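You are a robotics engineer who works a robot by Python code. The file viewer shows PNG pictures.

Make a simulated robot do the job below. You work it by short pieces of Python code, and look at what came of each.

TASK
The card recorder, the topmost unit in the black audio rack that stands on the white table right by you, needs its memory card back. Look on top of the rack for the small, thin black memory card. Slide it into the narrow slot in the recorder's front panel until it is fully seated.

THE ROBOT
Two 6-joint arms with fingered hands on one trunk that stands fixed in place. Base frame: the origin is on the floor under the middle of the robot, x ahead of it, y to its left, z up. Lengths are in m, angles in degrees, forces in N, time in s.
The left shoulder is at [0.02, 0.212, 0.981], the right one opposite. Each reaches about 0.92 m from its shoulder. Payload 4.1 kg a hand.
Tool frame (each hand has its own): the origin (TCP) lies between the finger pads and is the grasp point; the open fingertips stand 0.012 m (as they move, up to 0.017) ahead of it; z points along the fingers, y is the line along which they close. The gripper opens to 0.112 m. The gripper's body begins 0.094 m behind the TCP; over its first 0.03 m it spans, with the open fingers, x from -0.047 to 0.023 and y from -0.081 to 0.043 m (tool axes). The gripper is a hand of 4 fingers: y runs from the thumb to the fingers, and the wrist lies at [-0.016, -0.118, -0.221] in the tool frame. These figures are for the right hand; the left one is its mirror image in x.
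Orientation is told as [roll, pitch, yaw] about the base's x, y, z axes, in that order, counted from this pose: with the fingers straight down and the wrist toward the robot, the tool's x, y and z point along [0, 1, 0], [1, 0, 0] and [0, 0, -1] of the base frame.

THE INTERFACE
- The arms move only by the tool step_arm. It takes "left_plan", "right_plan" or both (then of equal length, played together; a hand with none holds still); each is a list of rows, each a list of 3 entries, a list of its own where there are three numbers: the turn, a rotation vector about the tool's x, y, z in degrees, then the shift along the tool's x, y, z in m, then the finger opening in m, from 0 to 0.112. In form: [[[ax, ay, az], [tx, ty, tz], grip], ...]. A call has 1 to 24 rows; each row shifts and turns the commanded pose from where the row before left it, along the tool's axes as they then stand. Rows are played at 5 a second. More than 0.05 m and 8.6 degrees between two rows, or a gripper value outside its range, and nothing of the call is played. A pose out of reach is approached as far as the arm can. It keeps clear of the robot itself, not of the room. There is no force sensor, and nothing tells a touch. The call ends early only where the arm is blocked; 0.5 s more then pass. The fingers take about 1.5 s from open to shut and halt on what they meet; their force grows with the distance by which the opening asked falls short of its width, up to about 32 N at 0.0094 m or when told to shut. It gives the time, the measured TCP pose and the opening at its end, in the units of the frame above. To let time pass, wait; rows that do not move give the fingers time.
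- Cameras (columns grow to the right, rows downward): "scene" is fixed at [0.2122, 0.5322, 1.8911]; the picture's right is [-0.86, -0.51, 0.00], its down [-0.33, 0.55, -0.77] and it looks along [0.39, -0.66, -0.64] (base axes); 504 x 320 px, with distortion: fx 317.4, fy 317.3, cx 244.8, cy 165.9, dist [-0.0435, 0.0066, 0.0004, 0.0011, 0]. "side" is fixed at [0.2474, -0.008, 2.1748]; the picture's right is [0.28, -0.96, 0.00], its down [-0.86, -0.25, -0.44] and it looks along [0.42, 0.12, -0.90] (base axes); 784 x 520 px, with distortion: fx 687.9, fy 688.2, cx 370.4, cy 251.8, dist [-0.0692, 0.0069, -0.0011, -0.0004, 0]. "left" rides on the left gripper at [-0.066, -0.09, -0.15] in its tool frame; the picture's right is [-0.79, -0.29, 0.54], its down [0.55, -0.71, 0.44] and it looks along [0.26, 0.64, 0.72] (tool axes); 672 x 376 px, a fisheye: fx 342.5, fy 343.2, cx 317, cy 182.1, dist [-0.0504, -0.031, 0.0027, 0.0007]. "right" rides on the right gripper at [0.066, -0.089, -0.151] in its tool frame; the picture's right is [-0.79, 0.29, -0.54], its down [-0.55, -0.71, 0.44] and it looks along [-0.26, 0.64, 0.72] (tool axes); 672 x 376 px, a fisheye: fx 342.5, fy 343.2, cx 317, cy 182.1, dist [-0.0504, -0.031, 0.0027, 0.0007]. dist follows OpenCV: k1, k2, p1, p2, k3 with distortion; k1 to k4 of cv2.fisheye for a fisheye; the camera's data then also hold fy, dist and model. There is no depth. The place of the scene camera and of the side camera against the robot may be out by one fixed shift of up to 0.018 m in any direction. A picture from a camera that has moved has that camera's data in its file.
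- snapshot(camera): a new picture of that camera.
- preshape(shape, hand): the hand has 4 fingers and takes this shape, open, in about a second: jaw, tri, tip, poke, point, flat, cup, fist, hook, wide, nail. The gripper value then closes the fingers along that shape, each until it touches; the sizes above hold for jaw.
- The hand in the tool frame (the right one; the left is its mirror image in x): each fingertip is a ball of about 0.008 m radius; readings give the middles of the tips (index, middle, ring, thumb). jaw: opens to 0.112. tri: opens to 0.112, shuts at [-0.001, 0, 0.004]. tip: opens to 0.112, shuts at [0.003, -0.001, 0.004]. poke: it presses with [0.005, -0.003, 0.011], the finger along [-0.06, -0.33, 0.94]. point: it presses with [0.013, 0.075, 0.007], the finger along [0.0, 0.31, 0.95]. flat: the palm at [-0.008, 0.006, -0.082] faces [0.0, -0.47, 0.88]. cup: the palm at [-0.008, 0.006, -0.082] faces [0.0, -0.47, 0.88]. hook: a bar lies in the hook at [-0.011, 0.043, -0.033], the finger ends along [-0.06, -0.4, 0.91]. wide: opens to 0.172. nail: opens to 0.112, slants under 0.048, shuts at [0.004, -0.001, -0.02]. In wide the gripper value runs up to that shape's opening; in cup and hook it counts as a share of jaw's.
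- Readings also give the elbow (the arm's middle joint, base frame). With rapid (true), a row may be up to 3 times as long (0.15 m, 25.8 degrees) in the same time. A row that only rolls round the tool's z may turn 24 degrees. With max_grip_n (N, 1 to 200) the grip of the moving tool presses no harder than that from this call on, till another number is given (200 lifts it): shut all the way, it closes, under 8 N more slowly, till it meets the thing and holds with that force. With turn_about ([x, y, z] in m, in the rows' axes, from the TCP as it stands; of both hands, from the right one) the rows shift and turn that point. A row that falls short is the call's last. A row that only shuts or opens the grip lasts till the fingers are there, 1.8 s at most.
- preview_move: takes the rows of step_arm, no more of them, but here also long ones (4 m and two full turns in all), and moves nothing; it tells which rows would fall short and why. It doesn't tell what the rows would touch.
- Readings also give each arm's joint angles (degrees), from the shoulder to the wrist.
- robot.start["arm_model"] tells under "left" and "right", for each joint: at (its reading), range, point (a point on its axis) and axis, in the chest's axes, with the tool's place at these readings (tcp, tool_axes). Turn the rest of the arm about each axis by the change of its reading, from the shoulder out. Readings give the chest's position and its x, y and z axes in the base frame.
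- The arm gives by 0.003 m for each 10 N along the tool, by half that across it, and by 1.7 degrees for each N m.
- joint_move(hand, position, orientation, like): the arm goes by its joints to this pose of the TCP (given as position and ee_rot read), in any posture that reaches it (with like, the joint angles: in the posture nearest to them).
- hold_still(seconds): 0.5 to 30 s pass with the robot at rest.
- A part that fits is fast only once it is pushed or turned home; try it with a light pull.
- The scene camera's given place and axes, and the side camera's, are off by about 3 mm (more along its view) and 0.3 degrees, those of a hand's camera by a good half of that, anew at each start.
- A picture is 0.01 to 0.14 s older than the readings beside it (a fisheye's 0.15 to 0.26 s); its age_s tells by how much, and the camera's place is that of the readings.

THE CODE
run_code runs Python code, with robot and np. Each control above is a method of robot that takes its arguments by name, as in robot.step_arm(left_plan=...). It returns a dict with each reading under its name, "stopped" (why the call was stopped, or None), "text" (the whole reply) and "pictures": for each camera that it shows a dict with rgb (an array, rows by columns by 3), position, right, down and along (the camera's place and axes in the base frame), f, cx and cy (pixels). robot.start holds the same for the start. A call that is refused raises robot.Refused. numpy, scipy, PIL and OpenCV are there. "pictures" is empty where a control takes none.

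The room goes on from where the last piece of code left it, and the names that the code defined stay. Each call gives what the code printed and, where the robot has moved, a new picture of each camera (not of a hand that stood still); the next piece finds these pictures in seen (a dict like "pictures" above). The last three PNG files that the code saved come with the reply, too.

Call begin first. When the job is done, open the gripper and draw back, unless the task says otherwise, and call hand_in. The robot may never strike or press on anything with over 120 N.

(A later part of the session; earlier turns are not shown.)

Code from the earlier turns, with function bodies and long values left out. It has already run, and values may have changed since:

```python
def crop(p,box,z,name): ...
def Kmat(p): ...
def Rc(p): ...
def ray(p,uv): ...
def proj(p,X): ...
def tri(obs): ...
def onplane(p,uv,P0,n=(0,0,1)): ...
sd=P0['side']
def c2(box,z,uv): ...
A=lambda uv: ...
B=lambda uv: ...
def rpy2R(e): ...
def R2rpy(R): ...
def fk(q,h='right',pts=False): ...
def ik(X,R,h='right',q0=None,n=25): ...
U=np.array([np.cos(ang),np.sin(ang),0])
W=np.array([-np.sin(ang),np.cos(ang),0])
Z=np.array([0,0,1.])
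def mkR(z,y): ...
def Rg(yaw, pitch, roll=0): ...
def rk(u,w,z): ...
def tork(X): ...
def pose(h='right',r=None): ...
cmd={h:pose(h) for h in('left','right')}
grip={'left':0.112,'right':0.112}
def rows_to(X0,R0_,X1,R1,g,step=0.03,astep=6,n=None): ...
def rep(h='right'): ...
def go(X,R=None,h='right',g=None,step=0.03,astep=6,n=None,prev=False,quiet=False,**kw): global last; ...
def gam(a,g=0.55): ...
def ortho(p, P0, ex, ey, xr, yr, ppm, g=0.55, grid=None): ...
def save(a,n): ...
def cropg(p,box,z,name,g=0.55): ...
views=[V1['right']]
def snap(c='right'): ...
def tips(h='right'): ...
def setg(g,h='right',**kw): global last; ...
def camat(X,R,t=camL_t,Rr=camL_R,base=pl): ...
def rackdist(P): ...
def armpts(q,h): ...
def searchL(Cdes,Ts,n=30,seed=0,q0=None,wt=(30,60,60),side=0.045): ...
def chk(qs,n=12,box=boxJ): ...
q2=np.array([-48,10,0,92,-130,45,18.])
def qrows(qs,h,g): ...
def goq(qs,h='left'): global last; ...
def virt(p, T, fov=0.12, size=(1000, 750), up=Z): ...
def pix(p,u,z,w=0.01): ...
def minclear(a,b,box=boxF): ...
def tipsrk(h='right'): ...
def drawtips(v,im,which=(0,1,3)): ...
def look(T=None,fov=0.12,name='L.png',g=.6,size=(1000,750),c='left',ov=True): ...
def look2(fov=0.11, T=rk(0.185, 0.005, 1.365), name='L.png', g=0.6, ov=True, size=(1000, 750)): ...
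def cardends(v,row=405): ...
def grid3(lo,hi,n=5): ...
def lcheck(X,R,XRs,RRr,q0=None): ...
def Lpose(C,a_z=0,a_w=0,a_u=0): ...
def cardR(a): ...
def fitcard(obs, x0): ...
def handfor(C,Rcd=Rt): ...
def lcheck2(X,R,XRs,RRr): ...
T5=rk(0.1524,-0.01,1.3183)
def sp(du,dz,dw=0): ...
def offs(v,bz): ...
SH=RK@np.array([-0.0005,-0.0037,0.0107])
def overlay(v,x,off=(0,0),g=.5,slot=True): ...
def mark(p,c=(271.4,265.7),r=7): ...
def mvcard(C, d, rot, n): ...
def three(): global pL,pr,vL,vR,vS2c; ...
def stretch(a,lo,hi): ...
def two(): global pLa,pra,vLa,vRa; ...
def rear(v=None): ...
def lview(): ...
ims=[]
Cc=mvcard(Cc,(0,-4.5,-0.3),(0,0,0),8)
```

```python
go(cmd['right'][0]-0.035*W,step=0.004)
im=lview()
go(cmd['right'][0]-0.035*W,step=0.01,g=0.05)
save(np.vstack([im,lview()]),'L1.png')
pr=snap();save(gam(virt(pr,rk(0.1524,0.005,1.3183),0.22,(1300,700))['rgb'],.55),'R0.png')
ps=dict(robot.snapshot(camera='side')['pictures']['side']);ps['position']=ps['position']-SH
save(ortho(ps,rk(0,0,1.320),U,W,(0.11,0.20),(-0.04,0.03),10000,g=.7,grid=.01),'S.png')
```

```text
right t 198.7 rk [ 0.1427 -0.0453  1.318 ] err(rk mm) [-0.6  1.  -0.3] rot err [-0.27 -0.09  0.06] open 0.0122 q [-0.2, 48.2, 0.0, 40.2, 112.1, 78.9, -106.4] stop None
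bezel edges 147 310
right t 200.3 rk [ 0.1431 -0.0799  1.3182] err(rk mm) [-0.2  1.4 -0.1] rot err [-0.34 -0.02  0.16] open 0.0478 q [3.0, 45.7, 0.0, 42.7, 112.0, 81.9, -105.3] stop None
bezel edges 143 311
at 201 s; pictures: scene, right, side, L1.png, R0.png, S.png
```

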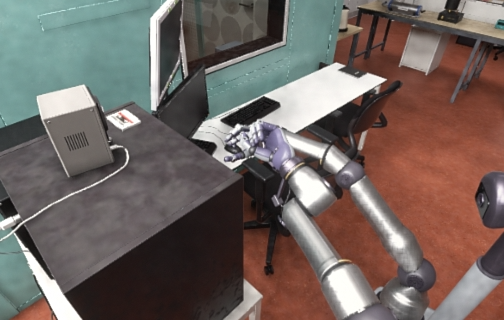

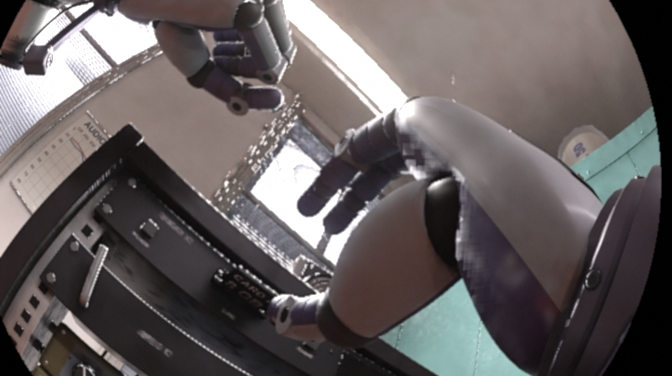

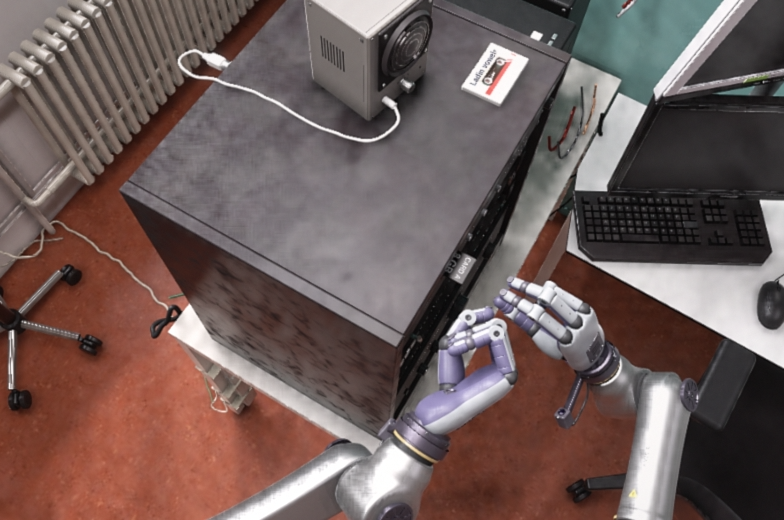

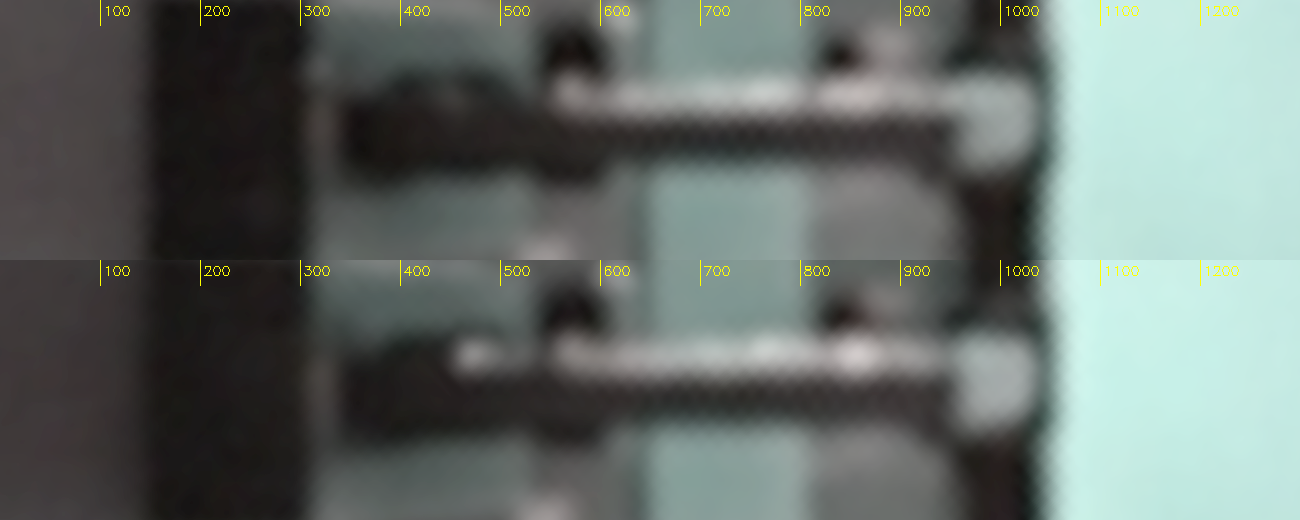

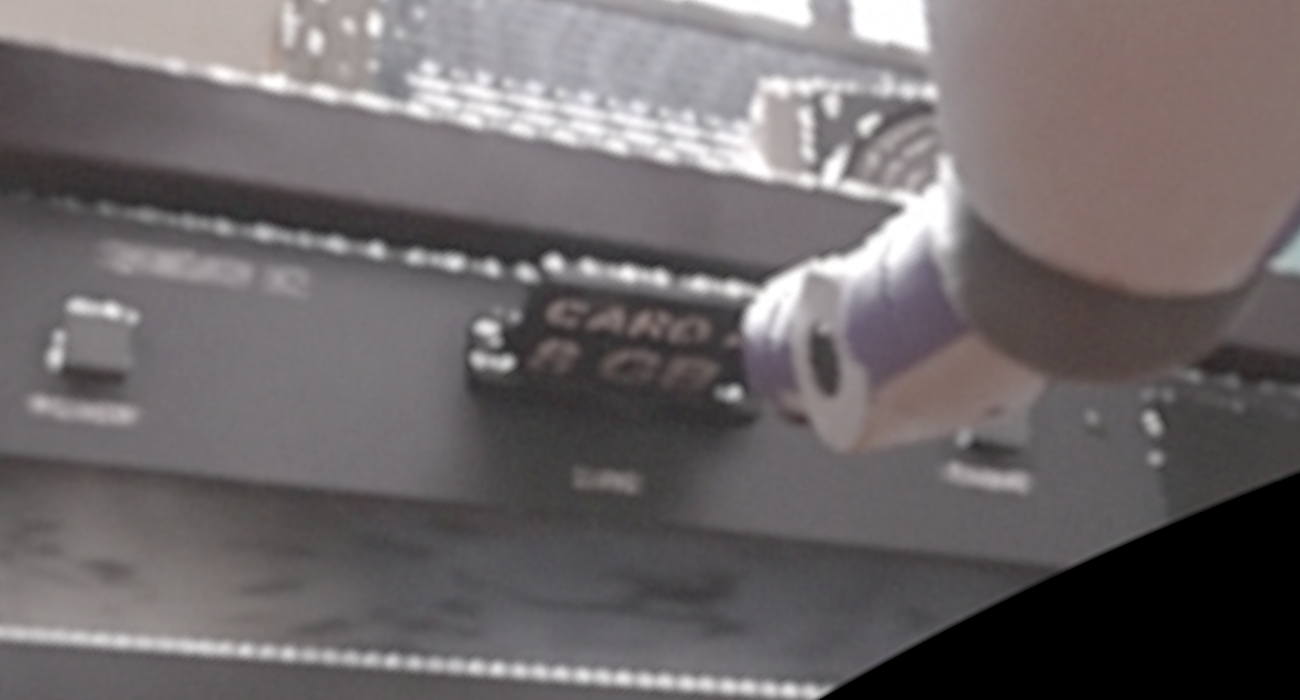

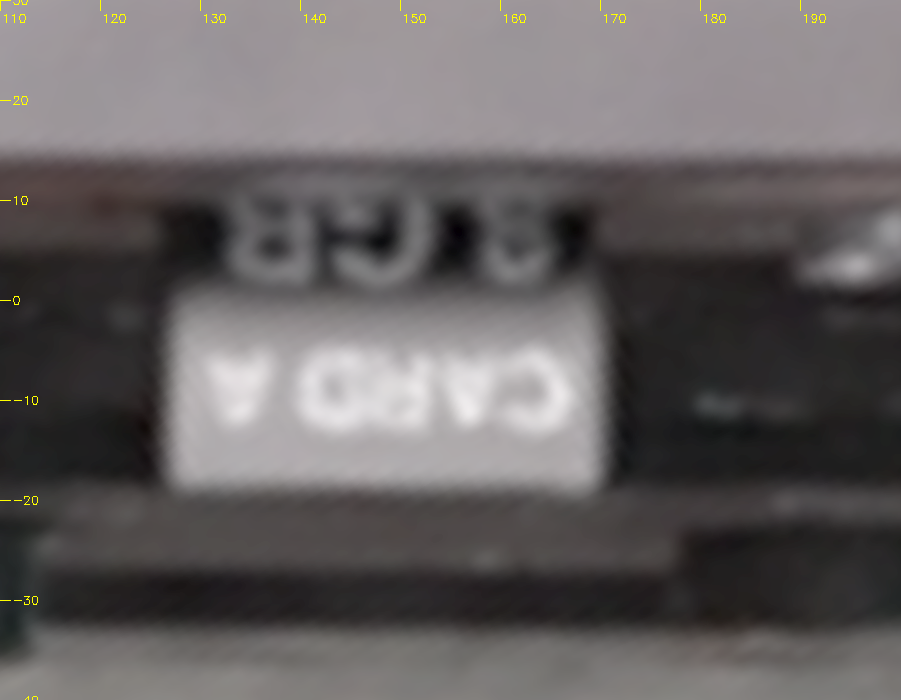

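```python
robot.hold_still(seconds=3.0);a=lview()
go(cmd['left'][0]+0.06*Z-0.04*U,h='left',step=0.02)
goq([q2])
go(rk(0.13,-0.17,1.31),Rg(30,10),step=0.02,astep=4)
last=robot.preshape(shape='jaw',hand='right');last=robot.preshape(shape='jaw',hand='left');grip['right']=0.112
print(last['left_opening'],last['right_opening'])
pr=snap()
save(np.vstack([gam(virt(pr,rk(0.1524,0.005,1.3183),0.25,(1300,500))['rgb'],.55),a]),'R0.png')
ps=robot.snapshot(camera='side')['pictures']['side']
save(np.hstack([sd['rgb'][:360,100:620],ps['rgb'][:360,100:620]]),'S.png')
save(np.vstack([ortho(p_,rk(0,0.02,0),U,Z,(0.02,0.45),(1.27,1.35),3000) for p_ in (views[0],pr)]),'a.png')
```

```text
bezel edges 142 310
left t 206.0 rk [ 0.0268 -0.0479  1.5009] err(rk mm) [-0.2  0.7  1.1] rot err [ 0.02  0.04 -0.04] open 0.0001 q [-43.9, 16.1, 0.0, 87.6, -142.6, 30.4, 19.5] stop None
left t 207.1 rk [-0.0282  0.0212  1.5237] err(rk mm) [0.9 1.1 1.1] rot err [-0.03 -0.09 -0.37] open 0.0001 q [-47.7, 9.8, 0.0, 92.1, -130.5, 44.4, 18.6] stop None
right t 209.1 rk [ 0.131  -0.1691  1.3087] err(rk mm) [ 1.   0.9 -1.3] rot err [-0.24  0.18  0.2 ] open 0.048 q [8.3, 18.2, 0.0, 78.9, 107.5, 61.3, -119.0] stop None
0.1016 0.1071
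at 211 s; pictures: scene, right, left, side, R0.png, S.png, a.png
```

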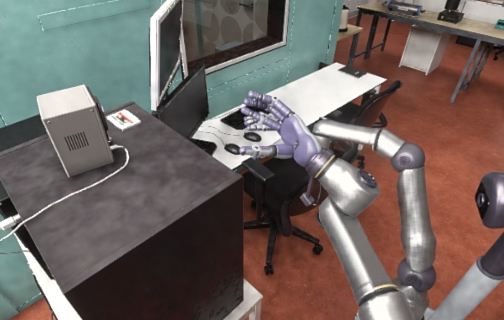

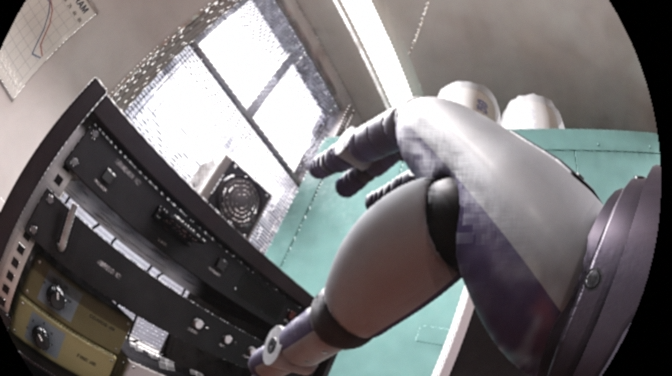

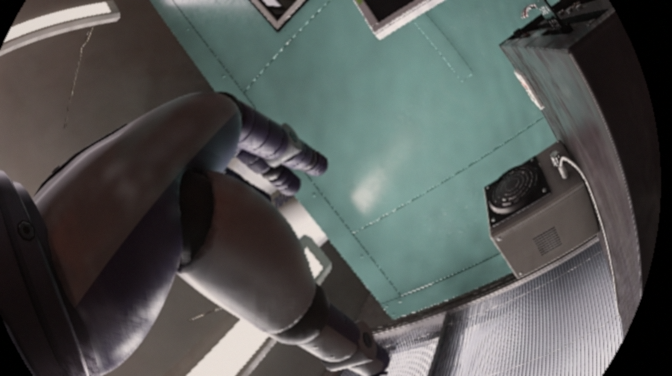

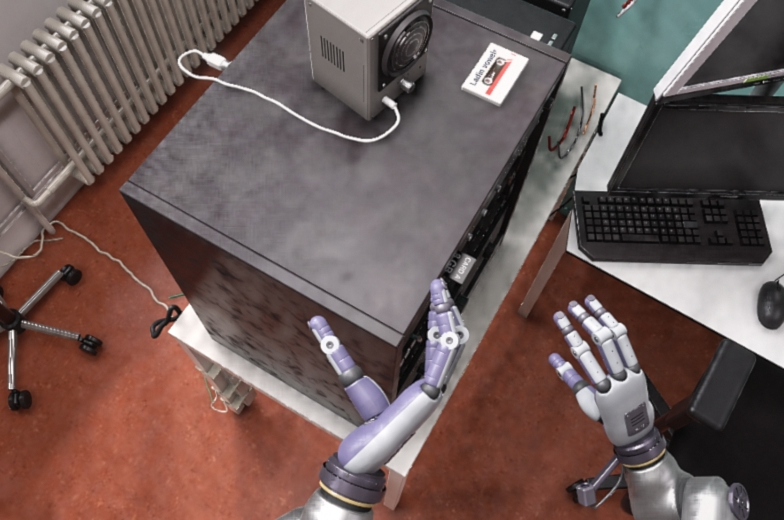

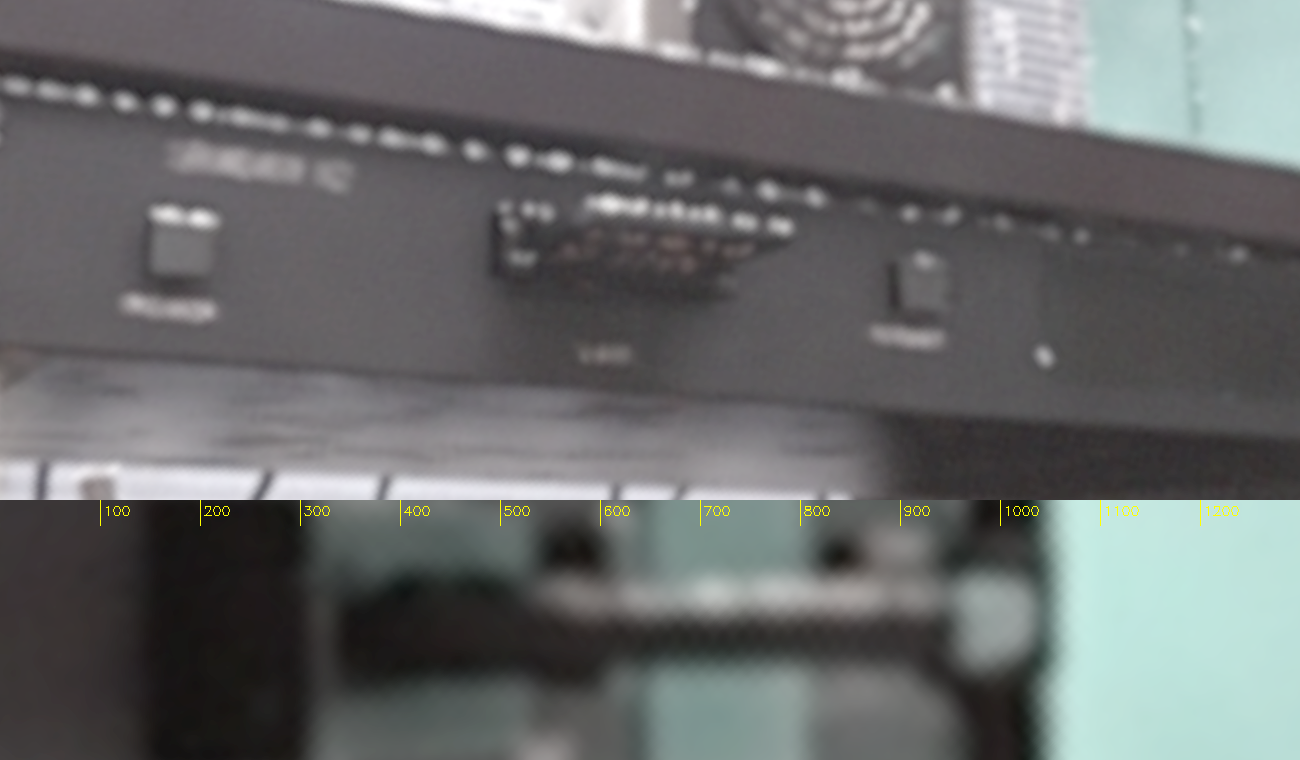

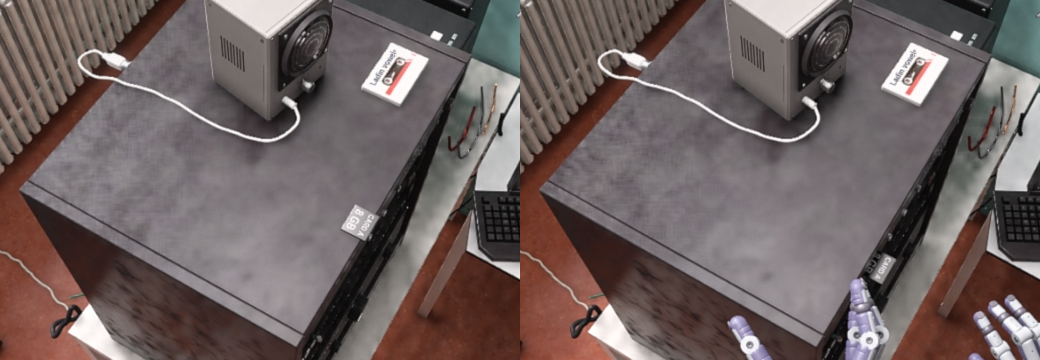

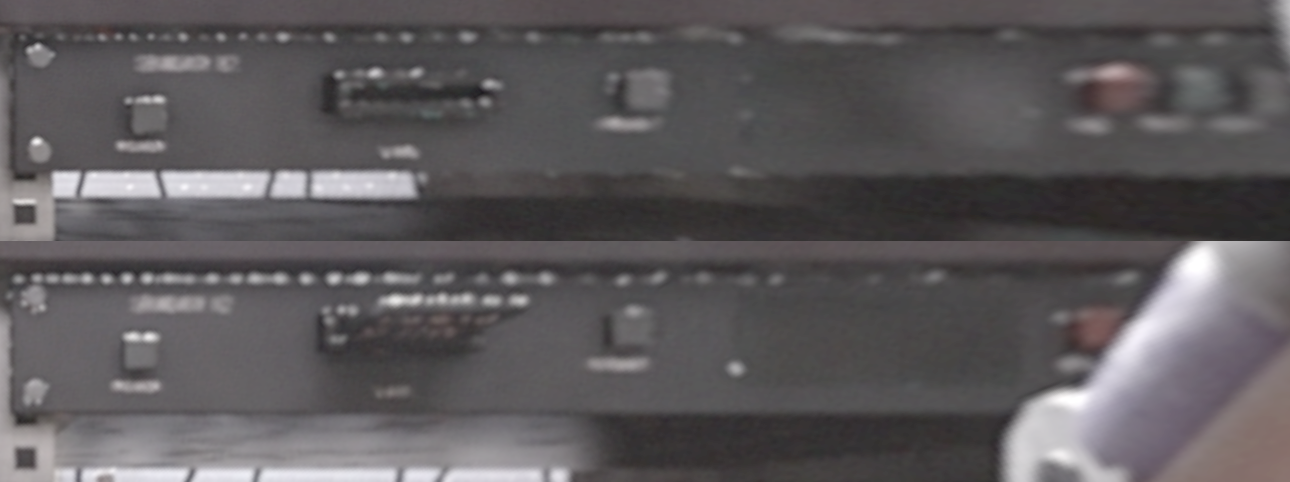

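Request:
hand_in()

```text
Handed in.
```

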